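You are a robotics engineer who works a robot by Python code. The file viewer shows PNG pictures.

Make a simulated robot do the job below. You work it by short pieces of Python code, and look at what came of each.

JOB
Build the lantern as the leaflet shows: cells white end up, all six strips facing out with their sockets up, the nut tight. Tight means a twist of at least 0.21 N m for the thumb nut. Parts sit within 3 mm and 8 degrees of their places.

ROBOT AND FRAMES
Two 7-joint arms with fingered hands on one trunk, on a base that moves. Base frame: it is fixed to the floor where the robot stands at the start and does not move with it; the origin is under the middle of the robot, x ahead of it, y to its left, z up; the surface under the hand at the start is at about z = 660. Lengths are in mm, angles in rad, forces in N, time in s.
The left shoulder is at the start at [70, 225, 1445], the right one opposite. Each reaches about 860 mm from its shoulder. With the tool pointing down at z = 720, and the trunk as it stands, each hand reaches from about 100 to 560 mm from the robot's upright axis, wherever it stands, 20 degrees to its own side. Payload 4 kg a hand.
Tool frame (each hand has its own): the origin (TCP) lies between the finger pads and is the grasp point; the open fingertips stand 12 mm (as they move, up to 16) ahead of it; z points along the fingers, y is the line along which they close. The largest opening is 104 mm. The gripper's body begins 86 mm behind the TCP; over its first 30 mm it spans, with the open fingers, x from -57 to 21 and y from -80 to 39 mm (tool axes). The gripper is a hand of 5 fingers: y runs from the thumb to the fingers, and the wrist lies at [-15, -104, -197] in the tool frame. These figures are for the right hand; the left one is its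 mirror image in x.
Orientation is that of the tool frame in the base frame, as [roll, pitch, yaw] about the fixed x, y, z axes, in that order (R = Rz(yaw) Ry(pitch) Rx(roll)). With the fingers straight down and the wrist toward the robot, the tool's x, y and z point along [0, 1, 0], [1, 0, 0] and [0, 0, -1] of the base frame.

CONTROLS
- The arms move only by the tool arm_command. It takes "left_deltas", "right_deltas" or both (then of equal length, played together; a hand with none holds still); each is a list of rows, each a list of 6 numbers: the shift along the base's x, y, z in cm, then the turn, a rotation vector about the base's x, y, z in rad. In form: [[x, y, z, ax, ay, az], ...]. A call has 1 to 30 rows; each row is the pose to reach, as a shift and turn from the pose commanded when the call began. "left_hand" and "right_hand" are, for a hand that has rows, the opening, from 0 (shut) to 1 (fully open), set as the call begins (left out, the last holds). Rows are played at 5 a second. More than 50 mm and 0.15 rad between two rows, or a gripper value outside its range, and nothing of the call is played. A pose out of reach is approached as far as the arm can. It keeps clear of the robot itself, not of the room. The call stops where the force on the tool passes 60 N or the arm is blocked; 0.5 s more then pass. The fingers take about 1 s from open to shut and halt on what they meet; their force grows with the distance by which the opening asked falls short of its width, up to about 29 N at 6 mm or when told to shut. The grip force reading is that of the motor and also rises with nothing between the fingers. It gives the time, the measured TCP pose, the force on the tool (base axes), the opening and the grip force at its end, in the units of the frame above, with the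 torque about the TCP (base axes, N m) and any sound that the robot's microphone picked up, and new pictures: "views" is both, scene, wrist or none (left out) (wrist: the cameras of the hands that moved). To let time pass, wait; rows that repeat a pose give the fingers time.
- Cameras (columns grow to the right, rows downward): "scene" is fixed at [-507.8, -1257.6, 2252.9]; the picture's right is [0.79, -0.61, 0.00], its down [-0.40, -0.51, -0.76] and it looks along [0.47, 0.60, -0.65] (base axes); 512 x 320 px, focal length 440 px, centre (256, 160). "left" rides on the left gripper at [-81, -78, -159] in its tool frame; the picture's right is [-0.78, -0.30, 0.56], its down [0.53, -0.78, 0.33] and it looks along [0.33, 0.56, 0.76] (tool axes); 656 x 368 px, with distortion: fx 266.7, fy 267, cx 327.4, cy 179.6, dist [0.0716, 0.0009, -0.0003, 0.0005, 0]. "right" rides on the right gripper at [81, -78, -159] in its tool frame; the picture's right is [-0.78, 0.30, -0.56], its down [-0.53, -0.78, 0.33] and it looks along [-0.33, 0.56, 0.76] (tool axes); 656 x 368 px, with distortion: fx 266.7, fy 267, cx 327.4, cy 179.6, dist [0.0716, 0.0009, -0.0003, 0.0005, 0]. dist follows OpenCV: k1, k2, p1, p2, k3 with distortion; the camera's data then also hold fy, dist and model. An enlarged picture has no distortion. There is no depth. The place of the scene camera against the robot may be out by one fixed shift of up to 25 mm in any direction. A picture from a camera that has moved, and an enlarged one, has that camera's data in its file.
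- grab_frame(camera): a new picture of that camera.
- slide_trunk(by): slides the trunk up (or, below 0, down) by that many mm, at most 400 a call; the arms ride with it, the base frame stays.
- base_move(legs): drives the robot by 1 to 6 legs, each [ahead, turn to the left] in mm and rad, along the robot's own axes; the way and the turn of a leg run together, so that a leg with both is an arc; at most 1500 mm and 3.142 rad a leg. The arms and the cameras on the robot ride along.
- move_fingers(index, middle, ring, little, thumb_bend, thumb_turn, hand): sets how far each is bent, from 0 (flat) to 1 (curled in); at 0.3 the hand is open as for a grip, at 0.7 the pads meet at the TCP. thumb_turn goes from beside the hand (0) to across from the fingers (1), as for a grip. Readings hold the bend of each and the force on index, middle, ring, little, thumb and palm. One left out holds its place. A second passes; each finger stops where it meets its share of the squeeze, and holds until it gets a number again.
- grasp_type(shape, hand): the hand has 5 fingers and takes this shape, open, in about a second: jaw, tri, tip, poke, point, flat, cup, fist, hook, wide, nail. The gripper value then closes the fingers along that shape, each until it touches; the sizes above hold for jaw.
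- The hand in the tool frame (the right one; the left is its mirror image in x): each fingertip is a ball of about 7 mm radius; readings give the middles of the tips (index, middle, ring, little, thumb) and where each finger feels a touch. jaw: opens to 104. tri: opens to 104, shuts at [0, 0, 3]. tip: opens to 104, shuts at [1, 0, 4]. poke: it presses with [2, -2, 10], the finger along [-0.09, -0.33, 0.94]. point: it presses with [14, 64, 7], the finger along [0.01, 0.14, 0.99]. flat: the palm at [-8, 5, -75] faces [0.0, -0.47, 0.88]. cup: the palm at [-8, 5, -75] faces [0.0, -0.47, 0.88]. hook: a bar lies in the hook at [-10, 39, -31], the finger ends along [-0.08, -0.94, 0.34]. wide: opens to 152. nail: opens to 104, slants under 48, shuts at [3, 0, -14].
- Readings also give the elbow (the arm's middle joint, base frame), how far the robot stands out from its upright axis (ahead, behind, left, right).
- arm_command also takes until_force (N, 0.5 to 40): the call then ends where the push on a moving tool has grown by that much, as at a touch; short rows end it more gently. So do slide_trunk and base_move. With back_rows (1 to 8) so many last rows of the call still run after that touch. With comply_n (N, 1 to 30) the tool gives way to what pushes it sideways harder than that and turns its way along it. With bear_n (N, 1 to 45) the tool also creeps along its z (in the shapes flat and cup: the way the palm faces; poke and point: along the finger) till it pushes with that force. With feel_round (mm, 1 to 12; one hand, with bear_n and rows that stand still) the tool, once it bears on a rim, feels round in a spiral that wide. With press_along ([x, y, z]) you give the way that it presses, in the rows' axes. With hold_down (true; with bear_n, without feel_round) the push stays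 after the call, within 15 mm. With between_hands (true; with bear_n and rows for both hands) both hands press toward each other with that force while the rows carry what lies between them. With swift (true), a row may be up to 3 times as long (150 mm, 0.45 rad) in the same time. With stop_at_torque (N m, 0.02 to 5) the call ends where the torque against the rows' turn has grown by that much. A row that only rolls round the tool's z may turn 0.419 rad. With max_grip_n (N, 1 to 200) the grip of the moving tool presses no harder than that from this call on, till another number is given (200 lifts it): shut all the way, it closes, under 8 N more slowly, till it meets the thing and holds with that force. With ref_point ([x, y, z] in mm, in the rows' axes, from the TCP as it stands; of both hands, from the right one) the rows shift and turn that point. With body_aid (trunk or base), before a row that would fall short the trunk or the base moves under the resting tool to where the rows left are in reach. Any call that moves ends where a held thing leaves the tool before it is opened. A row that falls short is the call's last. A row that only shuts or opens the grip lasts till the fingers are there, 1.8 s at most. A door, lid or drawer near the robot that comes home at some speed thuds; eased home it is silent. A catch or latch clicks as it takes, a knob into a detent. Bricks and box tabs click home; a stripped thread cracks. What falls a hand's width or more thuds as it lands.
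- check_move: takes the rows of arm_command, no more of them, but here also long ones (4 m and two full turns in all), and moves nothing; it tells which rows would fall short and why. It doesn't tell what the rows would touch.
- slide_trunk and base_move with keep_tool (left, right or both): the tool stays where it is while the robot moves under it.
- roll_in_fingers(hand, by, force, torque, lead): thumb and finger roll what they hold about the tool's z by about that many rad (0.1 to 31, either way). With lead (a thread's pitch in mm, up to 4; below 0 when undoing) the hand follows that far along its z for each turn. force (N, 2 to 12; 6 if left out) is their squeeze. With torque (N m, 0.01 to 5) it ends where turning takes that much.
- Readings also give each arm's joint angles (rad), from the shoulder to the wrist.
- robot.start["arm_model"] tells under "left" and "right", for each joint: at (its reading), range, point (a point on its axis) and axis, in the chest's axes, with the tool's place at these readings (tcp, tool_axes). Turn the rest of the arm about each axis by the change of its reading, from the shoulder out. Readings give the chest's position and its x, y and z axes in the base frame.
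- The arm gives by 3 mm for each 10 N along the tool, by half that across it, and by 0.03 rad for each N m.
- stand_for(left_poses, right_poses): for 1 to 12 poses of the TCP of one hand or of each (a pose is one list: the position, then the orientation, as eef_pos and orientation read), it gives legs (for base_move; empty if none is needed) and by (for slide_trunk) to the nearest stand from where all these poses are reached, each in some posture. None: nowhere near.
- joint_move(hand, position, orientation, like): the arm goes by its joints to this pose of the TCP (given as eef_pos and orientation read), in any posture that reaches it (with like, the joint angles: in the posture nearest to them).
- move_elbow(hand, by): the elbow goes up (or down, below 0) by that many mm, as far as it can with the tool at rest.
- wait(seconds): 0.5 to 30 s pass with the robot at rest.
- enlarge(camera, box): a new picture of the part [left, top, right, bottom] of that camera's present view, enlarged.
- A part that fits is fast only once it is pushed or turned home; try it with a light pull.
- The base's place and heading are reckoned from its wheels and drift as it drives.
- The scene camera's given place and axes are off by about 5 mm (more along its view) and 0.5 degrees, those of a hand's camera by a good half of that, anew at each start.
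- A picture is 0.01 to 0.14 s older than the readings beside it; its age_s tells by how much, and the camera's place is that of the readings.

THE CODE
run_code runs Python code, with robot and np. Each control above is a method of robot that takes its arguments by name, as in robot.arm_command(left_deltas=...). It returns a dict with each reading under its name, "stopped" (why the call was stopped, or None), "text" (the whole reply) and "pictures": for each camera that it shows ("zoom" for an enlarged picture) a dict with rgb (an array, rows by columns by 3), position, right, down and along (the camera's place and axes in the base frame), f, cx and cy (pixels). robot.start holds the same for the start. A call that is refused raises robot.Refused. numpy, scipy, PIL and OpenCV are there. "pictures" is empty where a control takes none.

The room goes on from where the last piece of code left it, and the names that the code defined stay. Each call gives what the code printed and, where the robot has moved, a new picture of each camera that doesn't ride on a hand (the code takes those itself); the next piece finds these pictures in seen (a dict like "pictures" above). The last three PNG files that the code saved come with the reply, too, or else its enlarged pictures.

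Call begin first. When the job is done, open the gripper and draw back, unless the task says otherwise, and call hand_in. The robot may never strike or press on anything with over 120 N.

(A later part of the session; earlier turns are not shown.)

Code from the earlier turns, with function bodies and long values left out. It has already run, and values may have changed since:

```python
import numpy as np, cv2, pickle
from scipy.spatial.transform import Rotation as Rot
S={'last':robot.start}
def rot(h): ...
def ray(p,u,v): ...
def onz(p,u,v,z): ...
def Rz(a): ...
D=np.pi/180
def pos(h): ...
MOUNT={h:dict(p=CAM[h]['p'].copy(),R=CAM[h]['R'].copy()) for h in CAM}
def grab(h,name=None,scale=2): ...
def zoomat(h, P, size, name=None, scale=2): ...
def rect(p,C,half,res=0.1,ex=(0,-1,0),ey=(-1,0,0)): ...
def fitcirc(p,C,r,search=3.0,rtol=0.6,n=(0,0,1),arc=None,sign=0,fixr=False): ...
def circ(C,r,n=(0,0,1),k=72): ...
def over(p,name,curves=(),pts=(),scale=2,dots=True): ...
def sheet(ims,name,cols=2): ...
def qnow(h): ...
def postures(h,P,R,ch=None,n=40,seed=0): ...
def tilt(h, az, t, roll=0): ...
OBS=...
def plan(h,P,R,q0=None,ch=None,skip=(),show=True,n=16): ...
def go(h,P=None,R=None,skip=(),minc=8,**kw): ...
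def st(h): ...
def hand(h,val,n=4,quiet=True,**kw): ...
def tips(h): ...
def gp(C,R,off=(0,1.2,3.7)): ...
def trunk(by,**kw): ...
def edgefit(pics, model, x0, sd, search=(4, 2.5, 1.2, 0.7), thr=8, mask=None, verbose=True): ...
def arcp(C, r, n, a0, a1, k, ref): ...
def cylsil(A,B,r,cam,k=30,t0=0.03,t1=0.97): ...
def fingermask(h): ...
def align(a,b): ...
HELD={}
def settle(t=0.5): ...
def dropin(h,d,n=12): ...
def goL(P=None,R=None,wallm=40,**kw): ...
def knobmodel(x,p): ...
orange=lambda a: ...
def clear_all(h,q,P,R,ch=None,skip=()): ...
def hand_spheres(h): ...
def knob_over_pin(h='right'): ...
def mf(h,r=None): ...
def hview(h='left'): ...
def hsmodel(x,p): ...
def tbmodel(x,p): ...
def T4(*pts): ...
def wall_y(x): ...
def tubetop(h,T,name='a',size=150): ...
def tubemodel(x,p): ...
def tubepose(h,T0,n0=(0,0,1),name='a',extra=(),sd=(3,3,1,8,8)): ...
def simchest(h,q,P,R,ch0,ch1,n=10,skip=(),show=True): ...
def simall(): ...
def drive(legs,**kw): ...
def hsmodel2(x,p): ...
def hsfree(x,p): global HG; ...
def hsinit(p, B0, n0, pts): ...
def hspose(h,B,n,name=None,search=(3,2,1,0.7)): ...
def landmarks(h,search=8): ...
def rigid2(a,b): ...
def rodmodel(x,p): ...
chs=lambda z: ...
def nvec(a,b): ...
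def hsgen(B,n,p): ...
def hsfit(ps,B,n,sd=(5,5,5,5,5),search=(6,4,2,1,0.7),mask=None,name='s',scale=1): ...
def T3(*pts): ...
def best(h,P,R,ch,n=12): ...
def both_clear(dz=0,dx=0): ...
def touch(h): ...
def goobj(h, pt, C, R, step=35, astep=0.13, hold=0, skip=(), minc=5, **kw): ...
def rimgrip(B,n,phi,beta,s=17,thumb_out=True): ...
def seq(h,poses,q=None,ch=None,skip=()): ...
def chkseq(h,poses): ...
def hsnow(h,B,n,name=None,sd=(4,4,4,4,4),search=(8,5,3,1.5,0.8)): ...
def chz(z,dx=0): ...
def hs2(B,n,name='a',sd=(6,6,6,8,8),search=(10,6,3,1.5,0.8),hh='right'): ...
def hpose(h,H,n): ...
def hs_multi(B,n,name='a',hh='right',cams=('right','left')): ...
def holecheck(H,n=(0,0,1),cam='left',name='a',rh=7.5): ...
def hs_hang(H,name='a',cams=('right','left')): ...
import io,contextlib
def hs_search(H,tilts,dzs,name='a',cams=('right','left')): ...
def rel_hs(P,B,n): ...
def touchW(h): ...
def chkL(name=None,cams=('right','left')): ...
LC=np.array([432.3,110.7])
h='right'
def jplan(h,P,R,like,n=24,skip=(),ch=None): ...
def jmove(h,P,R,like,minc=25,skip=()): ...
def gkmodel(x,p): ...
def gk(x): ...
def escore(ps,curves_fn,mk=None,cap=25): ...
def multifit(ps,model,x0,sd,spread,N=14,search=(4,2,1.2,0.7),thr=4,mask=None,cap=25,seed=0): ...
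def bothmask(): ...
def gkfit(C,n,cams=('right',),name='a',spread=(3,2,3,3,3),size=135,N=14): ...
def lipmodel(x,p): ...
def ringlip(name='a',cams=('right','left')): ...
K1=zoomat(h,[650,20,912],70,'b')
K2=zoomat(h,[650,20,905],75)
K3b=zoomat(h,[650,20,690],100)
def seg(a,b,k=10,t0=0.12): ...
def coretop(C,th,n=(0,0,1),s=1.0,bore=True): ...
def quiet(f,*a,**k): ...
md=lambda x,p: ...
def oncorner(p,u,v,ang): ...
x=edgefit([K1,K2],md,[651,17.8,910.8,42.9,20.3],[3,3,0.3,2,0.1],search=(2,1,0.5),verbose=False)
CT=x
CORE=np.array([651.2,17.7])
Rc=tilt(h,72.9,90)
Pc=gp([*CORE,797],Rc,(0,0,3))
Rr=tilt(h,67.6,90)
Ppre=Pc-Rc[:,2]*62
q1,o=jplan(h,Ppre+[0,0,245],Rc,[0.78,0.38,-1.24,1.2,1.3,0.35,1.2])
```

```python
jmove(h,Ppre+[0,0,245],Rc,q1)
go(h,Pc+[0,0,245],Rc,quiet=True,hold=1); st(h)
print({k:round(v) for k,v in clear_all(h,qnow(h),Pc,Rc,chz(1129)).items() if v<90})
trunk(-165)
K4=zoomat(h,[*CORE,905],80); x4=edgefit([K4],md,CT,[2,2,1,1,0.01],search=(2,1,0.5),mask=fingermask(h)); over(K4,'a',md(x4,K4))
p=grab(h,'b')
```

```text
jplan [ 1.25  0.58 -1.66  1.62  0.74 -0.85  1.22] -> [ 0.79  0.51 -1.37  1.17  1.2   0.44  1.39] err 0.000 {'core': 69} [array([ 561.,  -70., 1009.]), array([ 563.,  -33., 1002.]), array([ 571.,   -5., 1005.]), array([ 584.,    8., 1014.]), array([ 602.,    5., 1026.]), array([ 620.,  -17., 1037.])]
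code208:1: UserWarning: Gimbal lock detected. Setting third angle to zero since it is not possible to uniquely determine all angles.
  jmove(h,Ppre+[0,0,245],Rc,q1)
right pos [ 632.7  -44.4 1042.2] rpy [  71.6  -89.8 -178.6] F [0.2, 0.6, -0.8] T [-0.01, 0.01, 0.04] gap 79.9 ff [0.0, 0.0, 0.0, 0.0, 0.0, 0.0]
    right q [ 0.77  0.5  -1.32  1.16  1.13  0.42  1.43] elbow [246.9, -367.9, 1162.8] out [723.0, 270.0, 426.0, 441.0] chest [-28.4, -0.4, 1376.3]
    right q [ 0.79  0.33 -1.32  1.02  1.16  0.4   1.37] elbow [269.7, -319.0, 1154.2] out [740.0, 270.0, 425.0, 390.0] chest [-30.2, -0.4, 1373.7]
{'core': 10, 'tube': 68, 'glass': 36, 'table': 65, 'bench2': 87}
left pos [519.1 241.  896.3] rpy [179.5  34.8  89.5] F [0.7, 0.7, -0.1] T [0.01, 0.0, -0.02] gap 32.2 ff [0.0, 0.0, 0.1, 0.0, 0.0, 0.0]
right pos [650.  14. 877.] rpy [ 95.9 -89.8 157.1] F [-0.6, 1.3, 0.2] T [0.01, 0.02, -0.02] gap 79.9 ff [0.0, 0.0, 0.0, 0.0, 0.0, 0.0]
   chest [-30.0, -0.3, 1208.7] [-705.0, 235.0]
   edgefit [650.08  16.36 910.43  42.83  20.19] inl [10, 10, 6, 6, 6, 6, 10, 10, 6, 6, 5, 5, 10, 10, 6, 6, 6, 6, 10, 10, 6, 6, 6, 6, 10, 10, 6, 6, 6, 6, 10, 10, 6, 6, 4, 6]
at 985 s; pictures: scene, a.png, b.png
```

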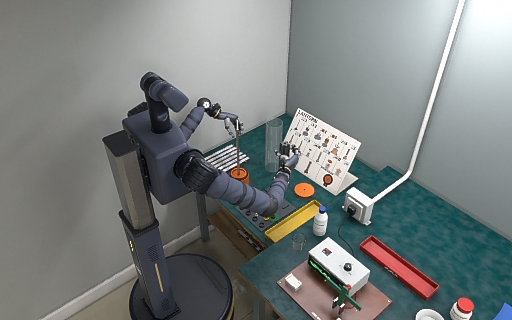

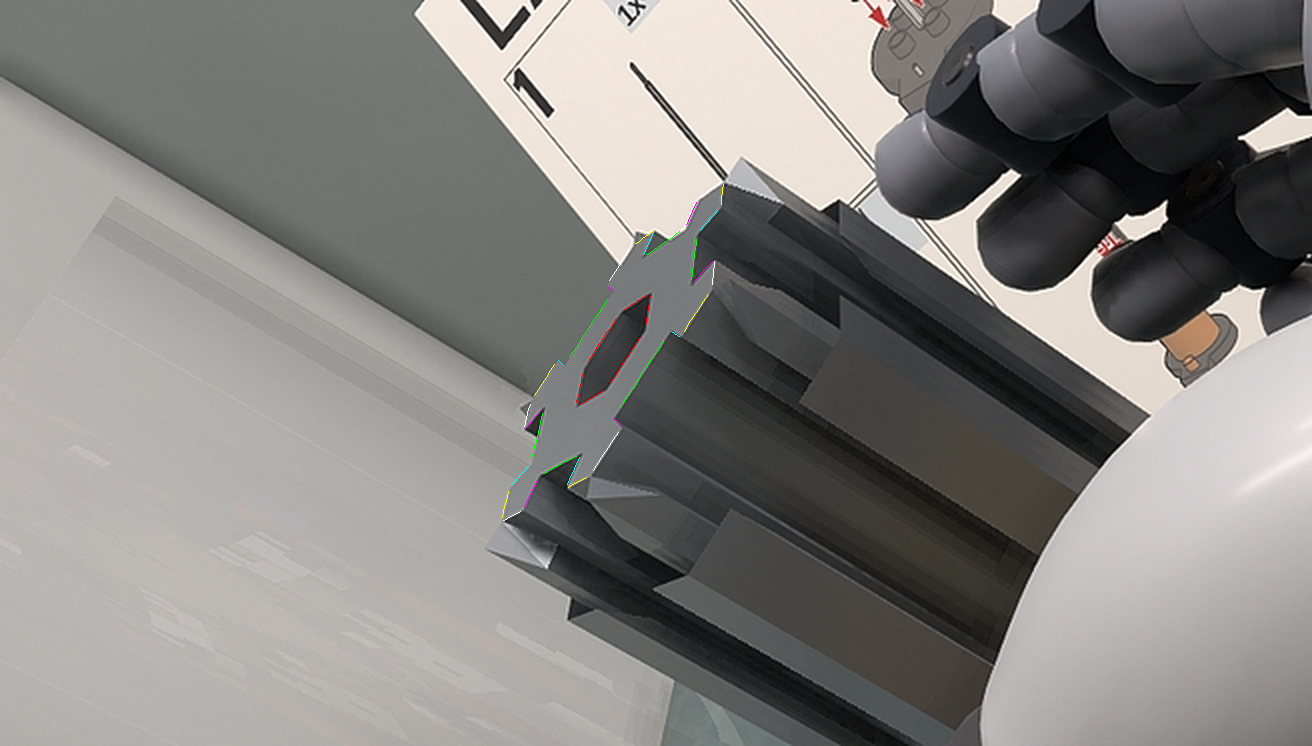

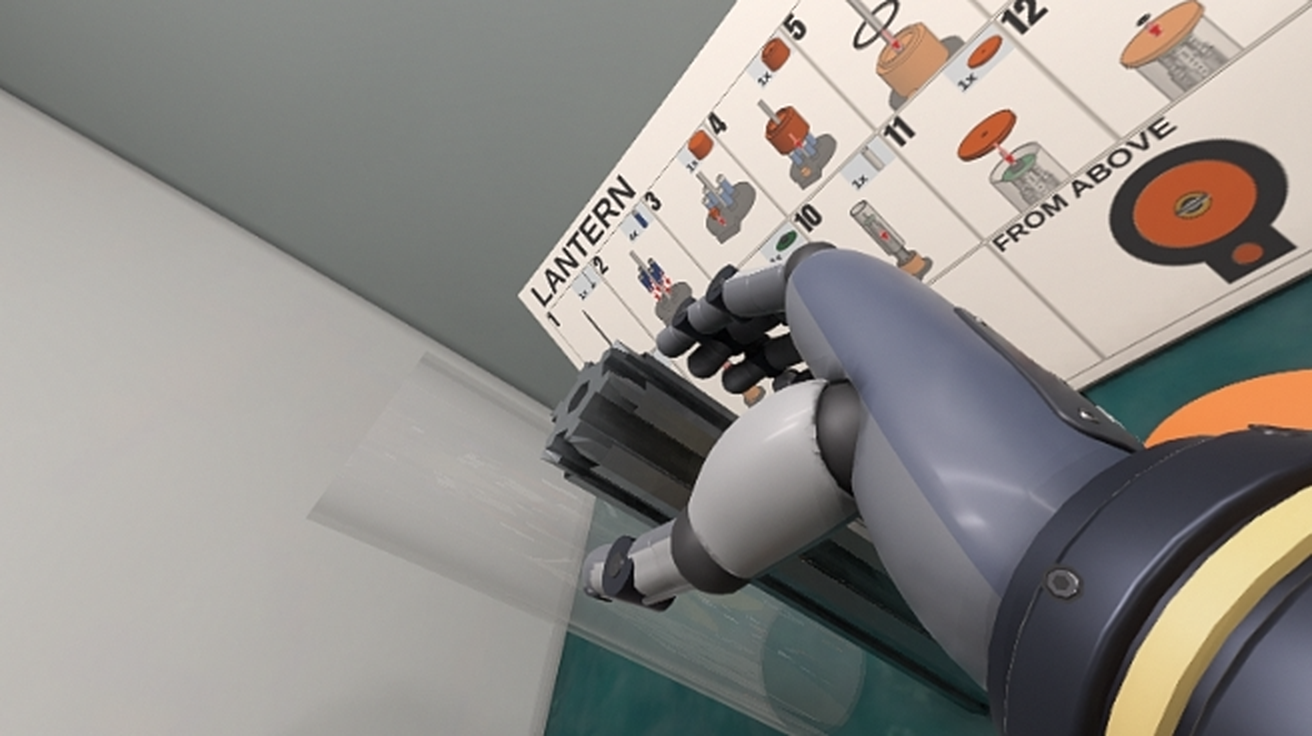

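```python
trunk(-80)
Pc=gp([650.1,16.4,797],Rc,(0,0,3.2)); go(h,Pc,Rc,skip=('core',),quiet=True,hold=1)
hand(h,0.55,n=3,max_grip_n=22); touch(h); hand(h,0.47,n=2); touch(h)
hand(h,0.0,n=5,max_grip_n=22); tips(h); touch(h)
r=trunk(12); settle(1); touch(h); print(S['last']['right_wrist_torque'])
p=grab(h,'b'); zoomat('scene',[646,-7,780],330,'a',1.5);
```

```text
left pos [519.2 240.9 815.8] rpy [179.5  34.8  89.5] F [-0.2, -0.3, -0.2] T [-0.02, 0.02, 0.0] gap 32.2 ff [0.0, 0.0, 0.1, 0.0, 0.0, 0.1]
right pos [650.3  13.7 797. ] rpy [-97.5 -89.7  -9.6] F [-0.6, -0.7, 0.1] T [-0.05, 0.0, -0.01] gap 79.9 ff [0.0, 0.1, 0.1, 0.1, 0.1, 0.1]
   chest [-29.2, 0.3, 1130.2] [-625.0, 315.0]
   touch None F [0.0, 0.1, 0.0, 0.1, 0.1, 0.1] gap 56.8 ft [0.17 0.19 0.04]
   touch None F [0.1, 0.0, 0.1, 0.0, 0.0, 0.1] gap 48.7 ft [-0.38  0.27 -0.06]
   gap 35.5 tips [[5.9, 24.5, 4.1], [-11.0, 25.0, 4.0], [-27.4, 27.9, -0.1], [-43.3, 26.2, -12.2], [0.3, -26.6, 2.1]] F [12.3, 9.8, 3.1, 2.8, 24.6, 0.0] bend [0.56, 0.57, 0.54, 0.58, 0.55, 1.0]
   touch [[6.0, 22.6, -2.0], [-12.1, 23.5, 7.3], [-28.4, 22.9, -0.8], [-43.6, 23.4, -8.8], [0.0, -23.5, -2.8]] F [12.3, 9.8, 3.1, 2.8, 24.6, 0.0] gap 35.5 ft [0.96 0.13 0.5 ]
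left pos [520.3 239.5 826.4] rpy [179.6  34.8  89.6] F [0.3, -0.6, -0.3] T [0.03, 0.01, 0.03] gap 32.2 ff [0.1, 0.0, 0.0, 0.0, 0.0, 0.0]
right pos [650.6  13.  806.8] rpy [166.7 -89.7  86.4] F [0.1, -0.2, -6.5] T [0.0, 0.02, 0.03] gap 35.5 ff [13.2, 10.2, 2.9, 1.3, 25.2, 0.0]
   chest [-28.7, -0.4, 1140.0] [-637.0, 303.0]
   touch [[5.9, 24.4, -0.7], [-13.2, 22.8, 6.6], [-27.4, 22.7, -0.1], [-43.0, 21.5, -7.6], [-0.4, -22.5, -1.3]] F [13.0, 10.1, 2.9, 1.3, 25.3, 0.1] gap 35.5 ft [-0.4  -0.02 -6.73]
[-0.01, 0.01, -0.02]
at 994 s; pictures: scene, b.png, a.png
```

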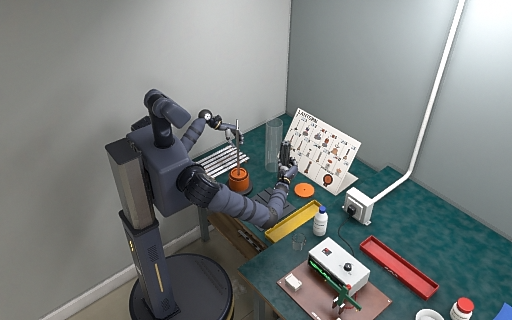

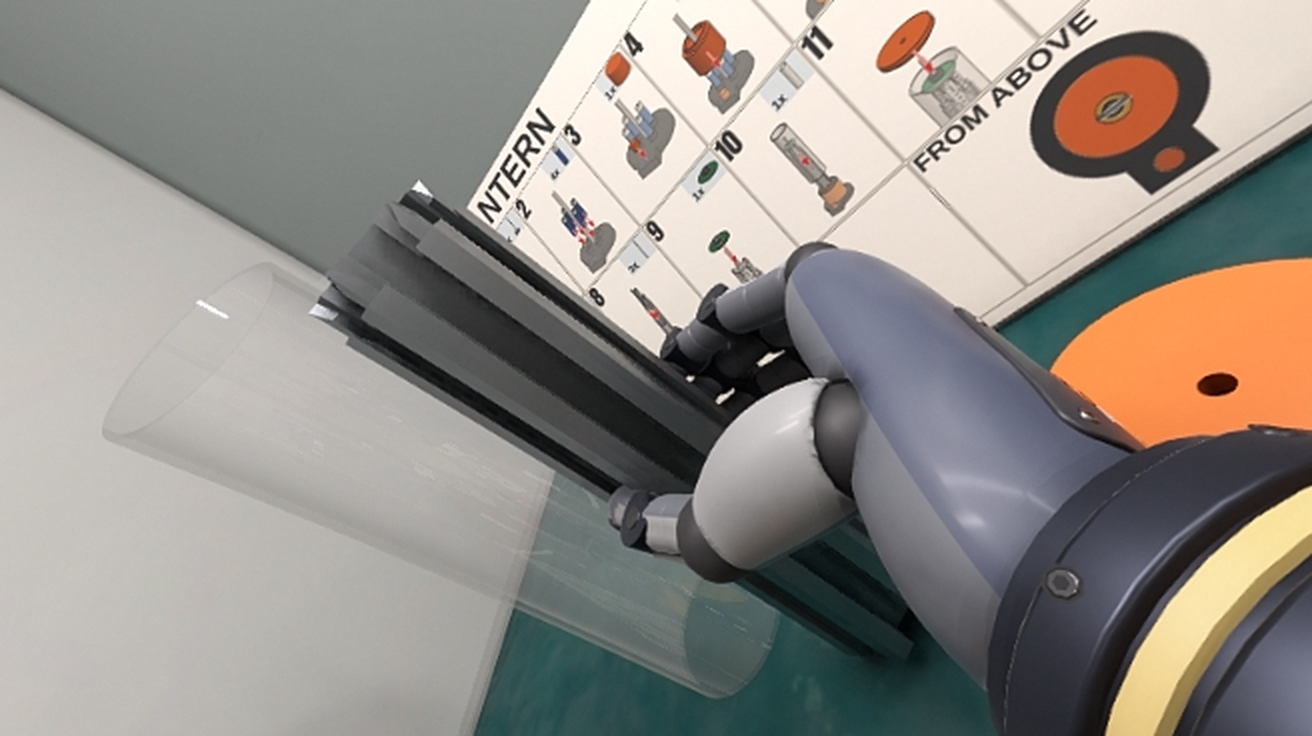

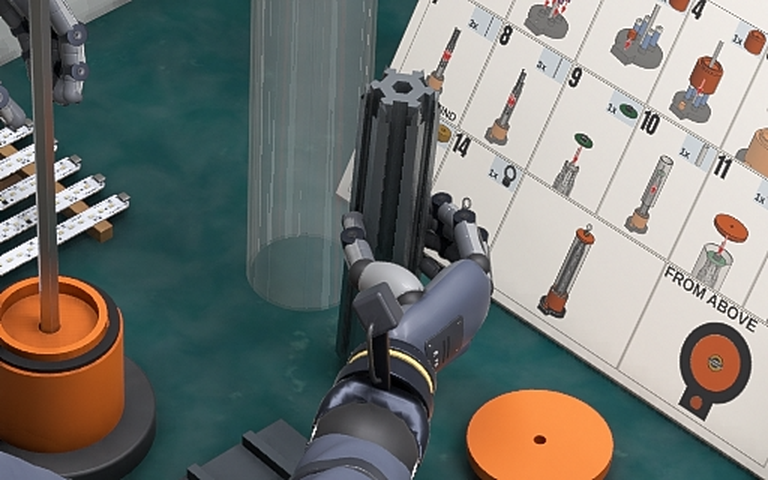

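```python
Ct=pos(h)+rot(h)@[113.5,0,3.2]
pp=[]
for i in range(6):
    pp.append(zoomat(h,Ct,70)); settle(2); print(S['last']['clock'],S['last']['right_finger forces'],S['last']['right_fingertips'][0],S['last']['right_fingertips'][4],mf(h))
def spikes(p):
    g=cv2.cvtColor(p['rgb'],cv2.COLOR_RGB2GRAY).astype(np.float32); return g
g0=spikes(pp[0]); pts=cv2.goodFeaturesToTrack(g0.astype(np.uint8),25,0.05,8,mask=cv2.dilate((g0<70).astype(np.uint8),np.ones((5,5))))
for p in pp[1:]:
    q,s_,e=cv2.calcOpticalFlowPyrLK(g0.astype(np.uint8),spikes(p).astype(np.uint8),pts,None); print(np.median((q-pts)[:,0],0)*70/373)
sheet([pp[0]['rgb'],pp[-1]['rgb']],'a')
```

```text
995.6 [13.3, 9.2, 3.0, 2.1, 25.8, 0.0] [5.1, 25.1, 3.9] [0.3, -26.6, 2.1] [ 0.05  0.12 -6.34]
997.6 [13.2, 9.2, 3.0, 2.2, 25.7, 0.0] [5.1, 25.1, 3.9] [0.3, -26.6, 2.1] [ 0.15  0.2  -6.34]
999.6 [13.3, 9.0, 2.8, 2.2, 25.2, 0.0] [5.0, 23.6, 4.3] [-1.6, -25.9, 2.5] [ 0.32  0.12 -6.36]
1001.6 [12.5, 8.5, 3.0, 1.8, 24.1, 0.1] [5.2, 24.0, 3.0] [-1.4, -26.4, 2.2] [-0.07  0.05 -6.52]
1003.6 [13.8, 8.8, 2.8, 1.7, 25.3, 0.0] [5.2, 24.0, 3.0] [-0.2, -26.5, 2.0] [-0.07 -0.3  -6.47]
1005.6 [12.8, 8.3, 3.0, 2.0, 23.9, 0.1] [5.2, 24.0, 3.0] [-1.3, -26.7, 3.2] [-0.14  0.11 -6.38]
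[-0.01 -0.05]
[-0.   -0.06]
[-0.01 -0.06]
[-0.02 -0.06]
[-0.01 -0.06]
at 1006 s; pictures: scene, a.png
```

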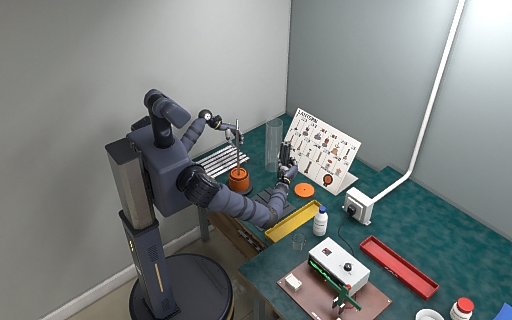

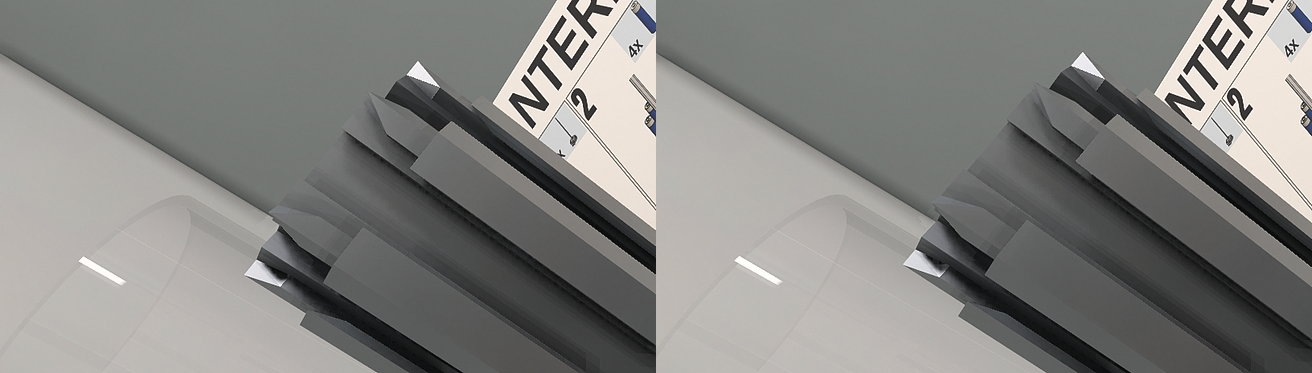

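```python
def track(pa,pb,pts,sc):
    g=lambda p: cv2.cvtColor(p['rgb'],cv2.COLOR_RGB2GRAY)
    P=np.array(pts,np.float32).reshape(-1,1,2); q,s_,e=cv2.calcOpticalFlowPyrLK(g(pa),g(pb),P,None,winSize=(15,15)); return (q-P)[:,0]*sc
cp=[(412,168),(444,121),(363,228),(371,93),(326,283),(258,262)]
ax=np.array([0.80,0.60]); la=np.array([0.6,-0.8])
for p in pp[1:]:
    d=track(pp[0],p,cp,70/373); print('axial',np.median(d@ax).round(2),'lateral',np.median(d@la).round(2))
```

```text
axial 0.38 lateral 0.89
axial 0.35 lateral 0.89
axial 0.37 lateral 0.9
axial 0.93 lateral 0.19
axial 0.51 lateral 2.05
at 1006 s; pictures: none, as the robot has not moved
```

```python
HELD[h]=(rot(h).T@(np.array([650.1,16.4,660.5+9.0])-(Pc+[0,0,9.8])),rot(h).T@np.array([0,0,1.]))
print(HELD[h]); OBS.pop('core',None)
trunk(298); touch(h); st('left')
VL=[([525,130,985],tilt('left',-85,115)),([470,190,985],tilt('left',-50,115)),([545,120,985],tilt('left',-110,110))]
for P,R in VL:
    o=postures('left',P,R,n=20); print(P,[(a[0].round(2),a[1].round(),round(a[2],2)) for a in o[:3]])
    plan('left',P,R); print('cam',P+R@MOUNT['left']['p'])
```

```text
(array([-137.28,   -0.2 ,    3.82]), array([ 1.,  0., -0.]))
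left pos [ 519.5  239.3 1124.5] rpy [179.6  34.8  89.6] F [-1.2, 0.9, 0.6] T [0.02, -0.01, -0.01] gap 32.2 ff [0.1, 0.1, 0.0, 0.0, 0.0, 0.1]
right pos [ 650.9   14.1 1104.7] rpy [161.6 -89.7  91.5] F [0.2, 1.1, -6.2] T [-0.03, 0.0, 0.01] gap 34.4 ff [13.4, 8.7, 3.1, 1.7, 23.6, 0.0]
   chest [-26.8, 0.3, 1438.8] [-935.0, 5.0]
   touch [[6.9, 22.6, 0.3], [-9.6, 22.8, 5.4], [-27.7, 22.4, -0.6], [-43.3, 19.5, -8.9], [0.2, -23.6, -1.1]] F [13.4, 8.7, 3.1, 1.7, 23.6, 0.0] gap 34.4 ft [ 0.2  1.1 -6.2]
    left q [ 0.27  0.23  0.26  1.8   0.79 -1.49  0.14] elbow [146.7, 303.1, 1136.2] out [731.0, 270.0, 425.0, 392.0] chest [-26.8, 0.3, 1438.8]
[525, 130, 985] []
plan left [525 130 985] q [ 0.43 -0.02  0.71  0.4   1.73 -1.53 -0.61] elb [ 196.  230. 1145.] err 0.230 marg 0.15 {'rod': 48, 'tube': 56, 'wall': 37}
cam [434.47 297.33 989.68]
[470, 190, 985] [(array([ 0.11,  0.35, -0.77,  0.85,  0.72,  1.19,  1.68]), array([  94.,  324., 1128.]), np.float64(0.75)), (array([ 0.1 ,  0.34, -0.72,  0.85,  0.68,  1.17,  1.69]), array([  91.,  321., 1126.]), np.float64(0.74)), (array([ 0.22,  0.42, -1.09,  0.85,  1.03,  1.29,  1.59]), array([ 120.,  344., 1140.]), np.float64(0.72))]
plan left [470 190 985] q [ 0.15 -0.27  0.88  0.85  2.01 -1.33 -0.78] elb [ 103.  151. 1122.] err 0.000 marg 0.12 {'rod': 49, 'wall': 41}
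cam [299.87 275.14 989.68]
[545, 120, 985] []
plan left [545 120 985] q [ 0.53  0.07  0.53  0.4   1.57 -1.71 -0.42] elb [ 225.  256. 1163.] err 0.245 marg 0.29 {'tube': 27, 'wall': 30}
cam [ 533.31  308.9  1004.88]
at 1010 s; pictures: scene
```

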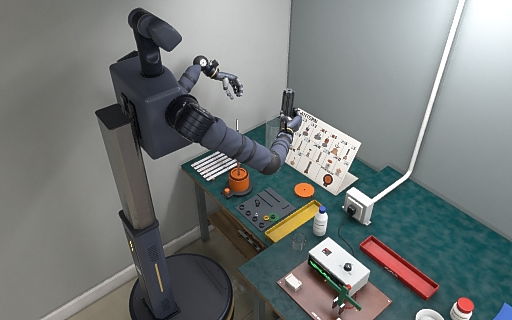

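```python
VB=([535,150,1050],tilt('left',-100,98)); VA=([470,185,1050],tilt('left',-48,98))
q=seq('left',[VB,VA,VB]); print(chkseq('left',[(pos('left')+(np.array(VB[0])-pos('left'))*k/4,Rot.from_rotvec(Rot.from_matrix(VB[1]@rot('left').T).as_rotvec()*k/4).as_matrix()@rot('left')) for k in range(1,5)]+[VA])[:300])
for P,R in (VA,VB): print(P+R@MOUNT['left']['p'])
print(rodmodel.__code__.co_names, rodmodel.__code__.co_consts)
```

```text
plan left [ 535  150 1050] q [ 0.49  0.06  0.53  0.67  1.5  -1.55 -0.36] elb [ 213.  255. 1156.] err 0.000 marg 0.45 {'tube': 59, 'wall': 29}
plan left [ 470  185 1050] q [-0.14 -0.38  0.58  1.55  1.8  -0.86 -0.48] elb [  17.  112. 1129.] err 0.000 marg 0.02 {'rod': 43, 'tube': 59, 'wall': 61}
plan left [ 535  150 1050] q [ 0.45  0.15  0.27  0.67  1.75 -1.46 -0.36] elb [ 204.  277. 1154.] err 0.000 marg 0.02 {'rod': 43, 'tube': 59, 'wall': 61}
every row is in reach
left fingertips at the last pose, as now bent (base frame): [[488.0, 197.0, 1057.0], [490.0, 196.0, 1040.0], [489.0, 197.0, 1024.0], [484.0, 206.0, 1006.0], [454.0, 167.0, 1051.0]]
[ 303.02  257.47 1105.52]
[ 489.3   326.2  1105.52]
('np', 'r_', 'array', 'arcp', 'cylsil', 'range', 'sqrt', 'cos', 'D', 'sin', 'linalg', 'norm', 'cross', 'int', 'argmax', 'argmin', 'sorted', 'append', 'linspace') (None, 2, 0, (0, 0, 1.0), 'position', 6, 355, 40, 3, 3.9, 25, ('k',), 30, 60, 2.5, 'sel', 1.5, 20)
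at 1010 s; pictures: scene
```

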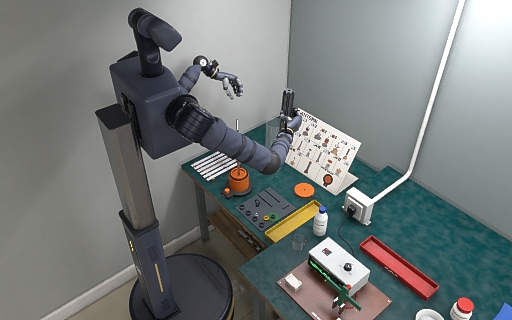

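```python
def rodm(x,p):
    # x: X,Y,ztop,zsh,theta(face normal)
    cam=p['position']; z=np.array([0,0,1.]); out=[]
    T=np.array([x[0],x[1],x[2]]); Sh=np.array([x[0],x[1],x[3]])
    out+=cylsil(Sh+[0,0,4],T-[0,0,2],3.9,cam,k=20)
    if cam[2]>x[2]+30: out.append(arcp(T,3.1,z,0,355,24,cam))
    else: out.append(arcp(T,3.1,z,120,240,10,cam) if cam[2]>x[2] else arcp(T,3.1,z,-60,60,10,cam))
    az=np.degrees(np.arctan2(cam[1]-x[1],cam[0]-x[0])); k0=round((az-RODTH-30)/60)
    cs=[(x[4]+30+60*(k0+j)) for j in (-2,-1,0,1,2)]; ref=[(RODTH+30+60*(k0+j)-az) for j in (-2,-1,0,1,2)]
    V=[Sh+6.93*np.array([np.cos(a*D),np.sin(a*D),0]) for a in cs]
    for j in range(5):
        if abs(ref[j])<118: out.append(seg(V[j]-[0,0,2],V[j]-[0,0,70],24))
    for j in range(4):
        if abs((ref[j]+ref[j+1])/2)<80: out.append(seg(V[j]-[0,0,0.6],V[j+1]-[0,0,0.6],6))
    return out
RODTH=37.6
goL([465,190,1120],tilt('left',-90,40),quiet=True,hold=1); Rp1=zoomat('left',[*LC,1050],95)
goL(*VB,quiet=True,hold=1); Rp2=zoomat('left',[*LC,1050],110)
goL(*VA,quiet=True,hold=1); Rp3=zoomat('left',[*LC,1050],110); st('left')
RX=edgefit([Rp1,Rp2,Rp3],rodm,[432.6,111.5,1094.3,1042,37.6],[3,3,1,1,5],search=(3,1.5,0.8,0.5),mask=fingermask('left'))
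sheet([over(p,None,rodm(RX,p),scale=1.4) for p in (Rp1,Rp2,Rp3)],'a')
```

```text
Traceback (most recent call last):
  File "code214", line 18, in <module>
    goL(*VB,quiet=True,hold=1); Rp2=zoomat('left',[*LC,1050],110)
                                    ~~~~~~^^^^^^^^^^^^^^^^^^^^^^^
ValueError: out of view 414.15362971760106 382.205836318401
at 1014 s; pictures: scene, 1448_zoom.png
```

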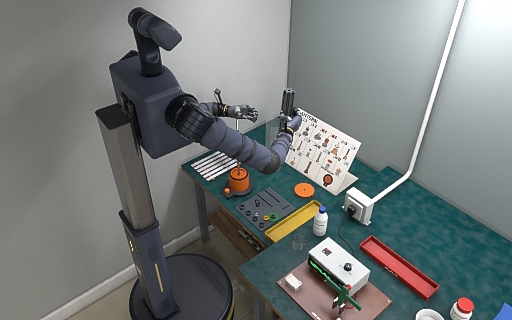

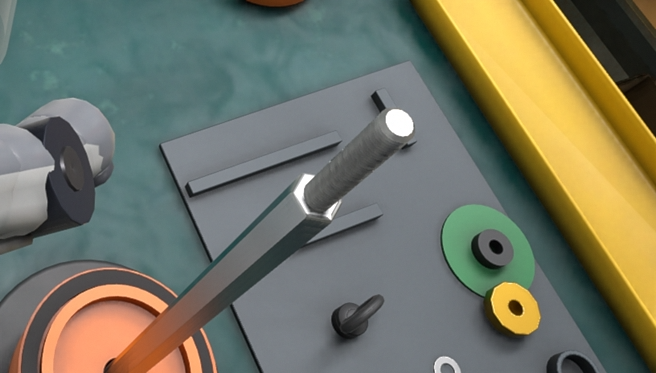

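```python
def viewL(az,d=70,z=1050,t=95,side=0):
    u=np.array([np.cos(az*D),np.sin(az*D)]); s=np.array([-u[1],u[0]]); return np.r_[LC-d*u+side*s,z],tilt('left',az,t)
VB=viewL(-118); VA=viewL(-62,side=15)
goL(*VB,quiet=True,hold=1); Rp2=zoomat('left',[*LC,1060],110); st('left')
goL(*VA,quiet=True,hold=1); Rp3=zoomat('left',[*LC,1060],110); st('left')
RX=edgefit([Rp1,Rp2,Rp3],rodm,[432.6,111.5,1094.3,1042,37.6],[3,3,1,1,5],search=(3,1.5,0.8,0.5),mask=fingermask('left'))
sheet([over(p,None,rodm(RX,p),scale=1.4) for p in (Rp1,Rp2,Rp3)],'a')
```

```text
left q [ 0.46  0.26  0.13  0.64  1.76 -1.73 -0.37] elbow [202.8, 308.6, 1160.7] out [730.0, 270.0, 444.0, 392.0] chest [-27.4, -0.3, 1439.7]
    left q [-0.38  0.09  0.15  1.63  2.24 -0.68 -0.55] elbow [-59.5, 260.6, 1127.7] out [730.0, 270.0, 366.0, 391.0] chest [-27.2, 0.0, 1440.1]
   edgefit [ 433.35  111.75 1094.52 1044.02   35.08] inl [19, 17, 24, 24, 24, 24, 24, 0, 5, 2, 6, 20, 10, 7, 5, 4, 1, 6, 6, 3, 5, 19, 10, 0, 0, 2, 3, 2, 2]
at 1017 s; pictures: scene, a.png
```

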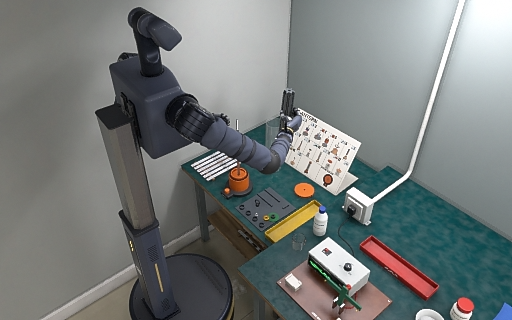

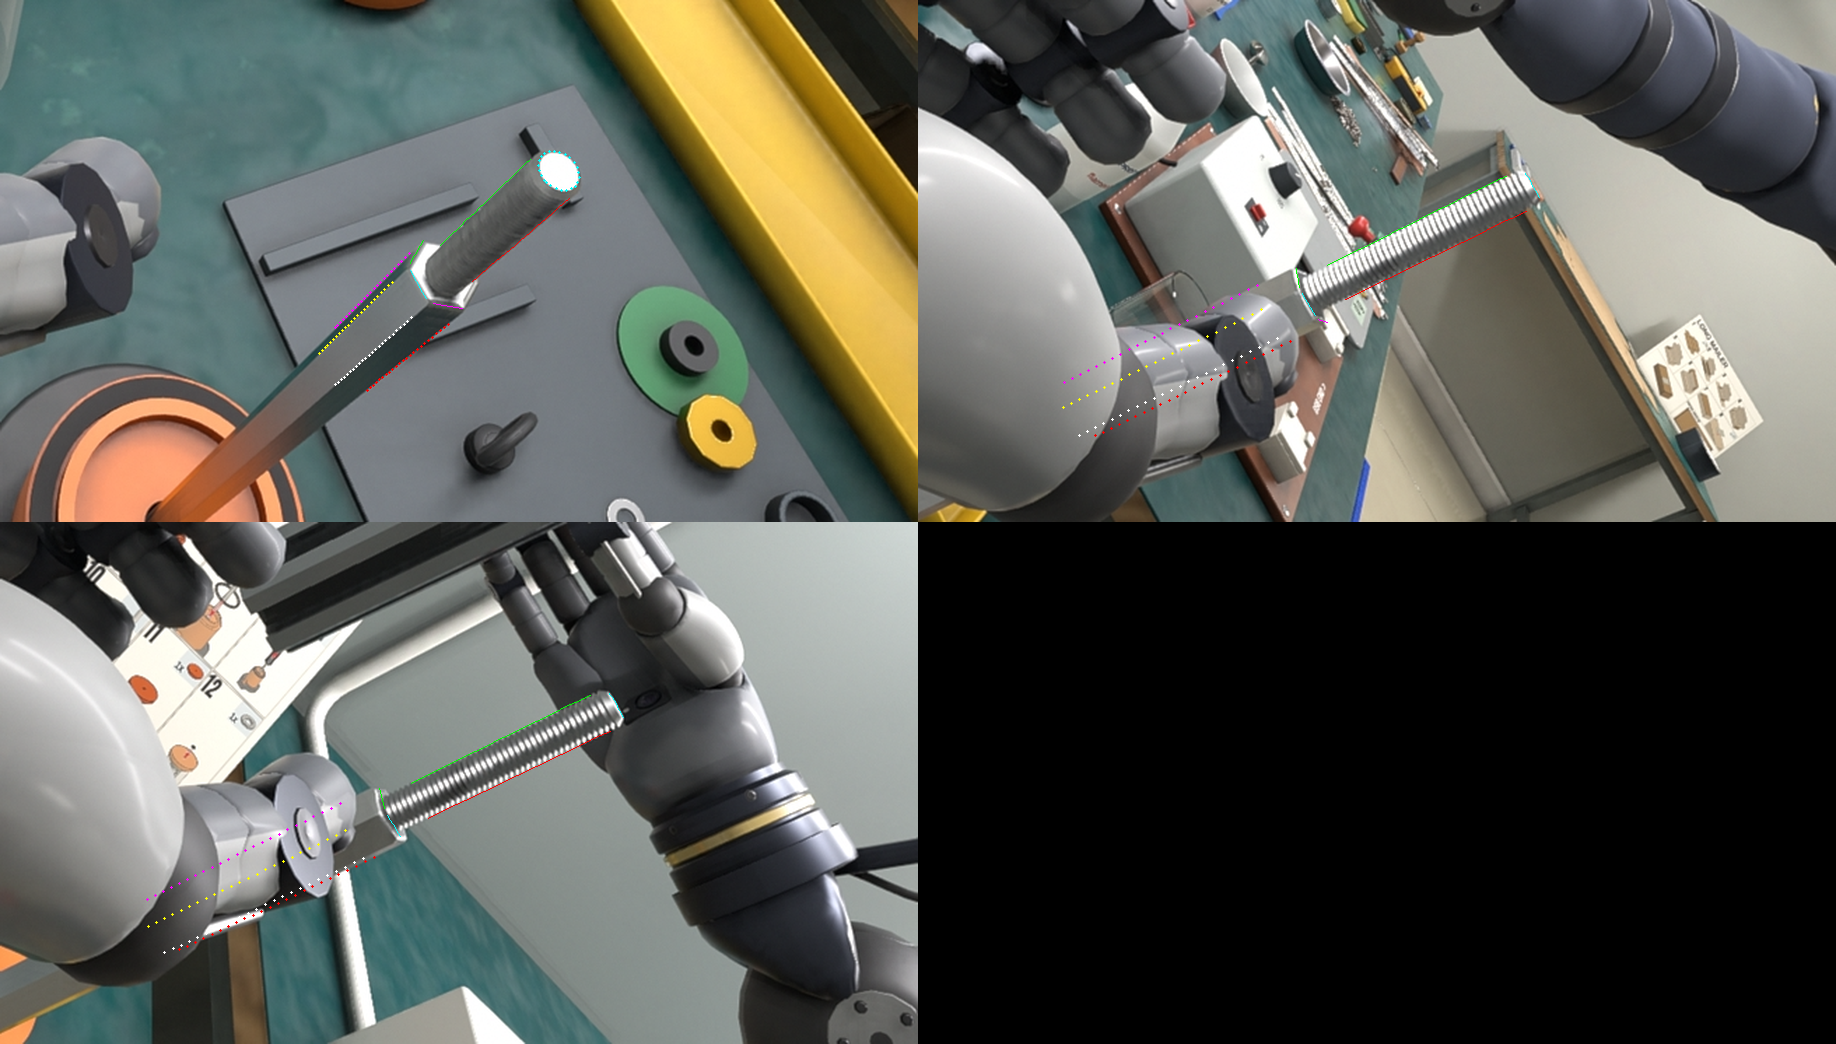

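```python
goL([420,185,1085],tilt('left',-112,35),quiet=True,hold=1)
pk=zoomat('left',[352,100,700],70); ph=zoomat('left',[433.3,111.8,1044],34); pb=zoomat('left',[433,111.7,757],130)
fk_=fitcirc(pk,[352,101,700],9.0,search=6,rtol=2.5); print(fk_['c'],fk_.get('r'))
xl=edgefit([pb],lipmodel,[433,111.7,754],[2,2,0.3],search=(3,1.5,0.7),mask=fingermask('left'))
print('knob dir',np.degrees(np.arctan2(fk_['c'][1]-xl[1],fk_['c'][0]-xl[0]))+210)
im=rect(ph,[433.3,111.8,1044],11,res=0.03)
sheet([over(pk,None,[circ(fk_['c'],fk_['r'])],scale=1.2),over(ph,None,[],scale=1.2),im],'a',3)
```

```text
tuck [ -42.  352. 1147.] -> [ -37.3  249.9 1119. ] tcp off [-0.1 -0.8  0.5]
    tuck [  12.  366. 1143.] -> [  21.   295.1 1119.7] tcp off [ 0.2 -0.5  0.2]
[351.73 104.06 700.  ] 11.202358450636877
   edgefit [432.76 112.54 753.89] inl [36, 36, 35, 30, 0]
knob dir 35.974301561335835
at 1023 s; pictures: scene
```

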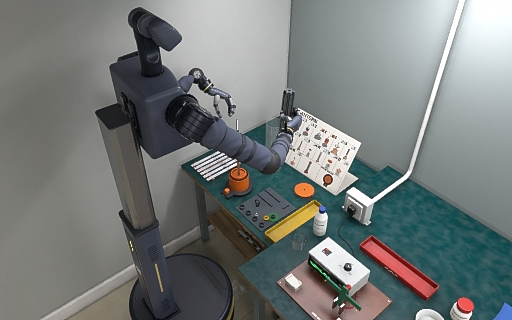

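```python
LC=np.array([433.2,112.0]); RODTH=35.6; OBS['rod']=(LC[0],LC[1],8,660,1096)
VB=viewL(-118,d=75); VA=viewL(-62,d=75,side=15)
goL(*VB,quiet=True,hold=1)
ptC=HELD[h][0]; Rr=Rz((35.6-42.85)*D)@rot(h)
goobj(h,ptC,[560,-20,1112],Rz(-3*D)@rot(h),step=25); st(h)
goobj(h,ptC,[*LC,1112],Rr,step=20,skip=('rod',),hold=2); st(h); touch(h)
def corem(x,p,L=110,top=False):
    # x: foot centre xyz, tilt x,y (mm per 100), theta, corner radius, lip half opening
    n=np.array([x[3]/100,x[4]/100,1]); n/=np.linalg.norm(n); Q=align((0,0,1),n); C=x[:3]; cam=p['position']; out=[]
    az=np.degrees(np.arctan2(cam[1]-CREF[1],cam[0]-CREF[0])); ap=x[6]*np.cos(30*D); hw=x[6]/2
    z0,z1=(2,L) if not top else (250-L,250-14)
    for k in range(6):
        rel=(CREF[2]+60*k-az+180)%360-180
        if abs(rel)>80: continue
        a=(x[5]+60*k)*D; u=Q@np.array([np.cos(a),np.sin(a),0]); v=Q@np.array([-np.sin(a),np.cos(a),0]); f=lambda w,z: C+ap*u+w*v+z*n
        ws=[-hw,-x[7],x[7]]+([hw] if (rel+60)>80 else [])
        if abs(rel)>62: ws=[w for w in ws if abs(w)>10]
        for w in ws: out.append(seg(f(w,z0),f(w,z1),24,0.02))
        zz=0 if not top else 250-12
        if abs(rel)<62: out+=[seg(f(-hw,zz),f(-x[7],zz),6),seg(f(x[7],zz),f(hw,zz),6)]
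    return out
Cp1=zoomat('left',[*LC,1130],130)
CREF=np.array([*LC,35.6]); CX=np.array([*LC,1112,0,0,35.6,26.9,6.2])
over(Cp1,'a',corem(CX,Cp1)+rodm(RX,Cp1)[:3]);
```

```text
right q [ 0.2   0.15 -0.3   1.87  0.7  -0.48  1.13] elbow [120.6, -268.3, 1121.2] out [638.0, 270.0, 450.0, 329.0] chest [-27.9, 0.6, 1441.2]
    right q [-0.14 -0.11 -0.63  2.09 -0.23 -0.46  1.6 ] elbow [10.8, -177.2, 1113.7] out [573.0, 270.0, 450.0, 308.0] chest [-28.0, -0.5, 1440.0]
   touch [[6.7, 23.1, -0.2], [-10.0, 22.0, 5.1], [-27.6, 21.1, 0.2], [-43.0, 17.8, -8.2], [-0.8, -24.3, -1.1]] F [13.7, 6.4, 3.7, 0.9, 23.3, 0.1] gap 33.6 ft [ 0.03  0.34 -6.42]
at 1031 s; pictures: scene, a.png
```

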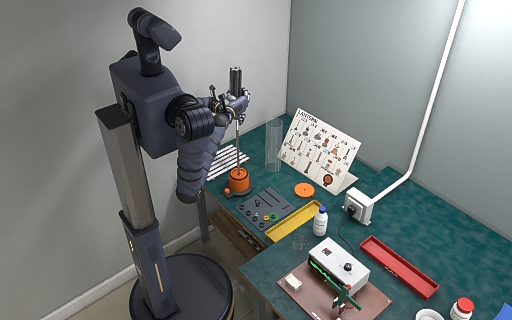

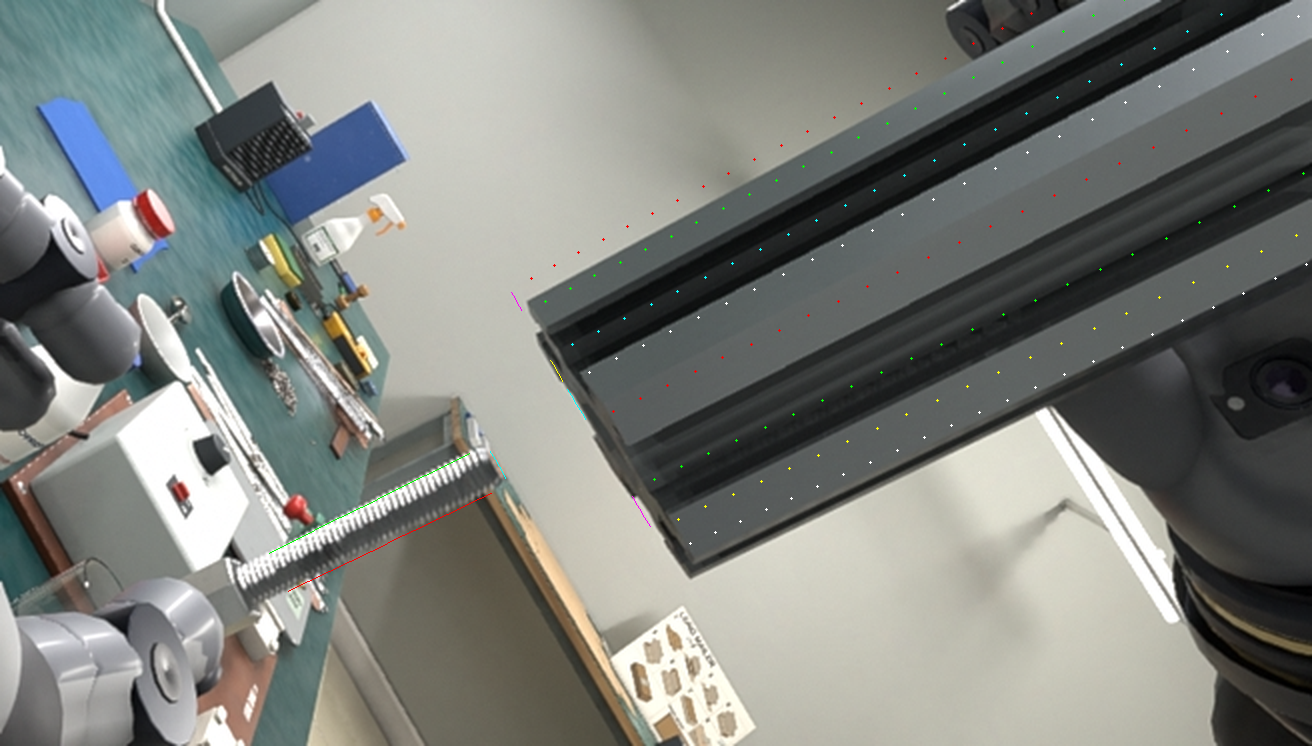

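```python
goL(*VA,quiet=True,hold=1); Cp2=zoomat('left',[*LC,1140],140); Cp3=zoomat('right',[*LC,1320],120)
def cm(x,p): return corem(x,p,L=95) if p['hand']=='left' else corem(x,p,L=95,top=True)
x=multifit([Cp1,Cp2,Cp3],cm,[430,113,1113,1,0,35.6,26.9,6.2],[3,3,2,3,3,3,0.5,0.5],[2,2,1,1,1,2,0,0],N=14,search=(3,1.5,0.8,0.5),thr=5); CX=x
sheet([over(p,None,cm(x,p)+(rodm(RX,p)[:3] if p['hand']=='left' else []),scale=1.4) for p in (Cp1,Cp2,Cp3)],'b')
```

```text
scores [7932, 7845, 7427, 7363, 7225, 7223]
   edgefit [ 429.07  112.78 1112.15    1.54   -1.82   38.01   27.92    6.13] inl [23, 22, 24, 0, 4, 13, 24, 23, 5, 6, 14, 15, 6, 2, 3, 6, 3, 5, 10, 2, 4, 6, 0, 0, 6, 4, 14, 0, 0, 4, 7, 7, 6, 1, 2]
at 1034 s; pictures: scene, b.png
```

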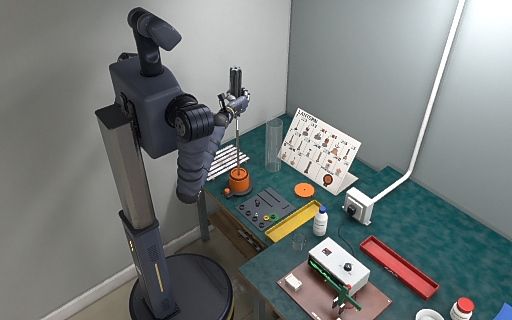

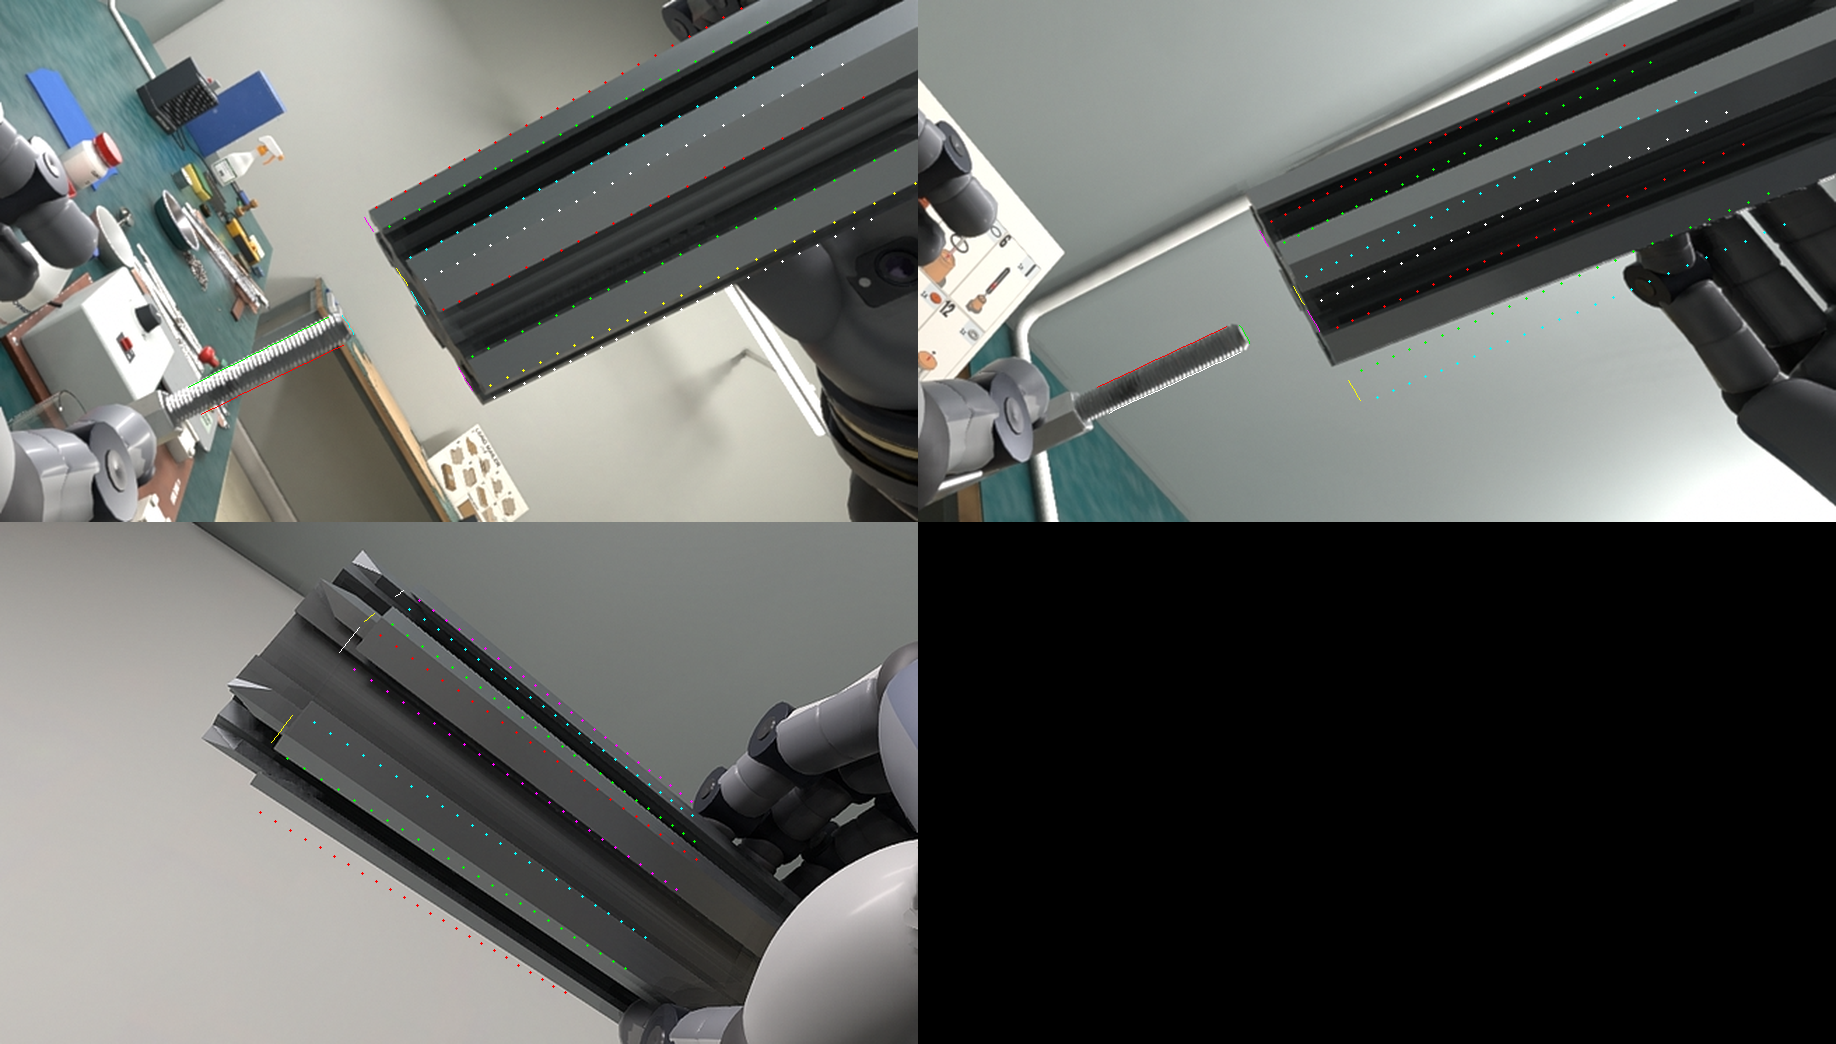

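```python
def corefit(x0,name='a',spread=(3,4,1,2,3,2),N=20,usetop=True,L=95):
    x0=np.array(x0,float); n=np.array([x0[3]/100,x0[4]/100,1])
    ps=[zoomat('left',x0[:3]+n*25,140)]+([zoomat('right',x0[:3]+n*210,120)] if usetop else [])
    cm=lambda x,p: corem(x,p,L=L) if p['hand']=='left' else corem(x,p,L=95,top=True)
    x=multifit(ps,cm,x0,[4,4,2,4,4,3,CSD,CSD],[*spread,0,0],N=N,search=(3,1.5,0.8,0.5),thr=5)
    if name: sheet([over(p,None,cm(x,p)+(rodm(RX,p)[:3] if p['hand']=='left' else []),scale=1.4) for p in ps],name)
    return x
CSD=0.3
CX=corefit([433,128,1113,0,-11,35.6,26.9,6.2],N=30); touch(h); tips(h)
```

```text
scores [9512, 9512, 9511, 9510, 7308, 6833]
   edgefit [ 432.19  124.48 1112.62    0.23   -8.55   37.47   27.16    5.96] inl [23, 24, 24, 0, 5, 24, 24, 24, 15, 4, 3, 24, 24, 24, 24, 6, 6, 23, 24, 24, 24, 6, 0]
   touch [[5.7, 22.6, -0.1], [-9.7, 22.0, 6.6], [-28.8, 21.5, -0.1], [-43.3, 17.9, -8.0], [0.1, -24.0, -1.7]] F [13.7, 6.4, 3.7, 1.1, 23.3, 0.0] gap 33.6 ft [-0.6 -0.3 -7. ]
   gap 33.6 tips [[4.4, 23.5, 4.3], [-11.8, 24.4, 4.3], [-27.8, 26.0, 1.5], [-42.8, 21.2, -12.3], [-0.6, -26.7, 2.8]] F [13.7, 6.4, 3.7, 1.1, 23.3, 0.0] bend [0.57, 0.57, 0.55, 0.61, 0.56, 1.0]
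at 1034 s; pictures: a.png
```

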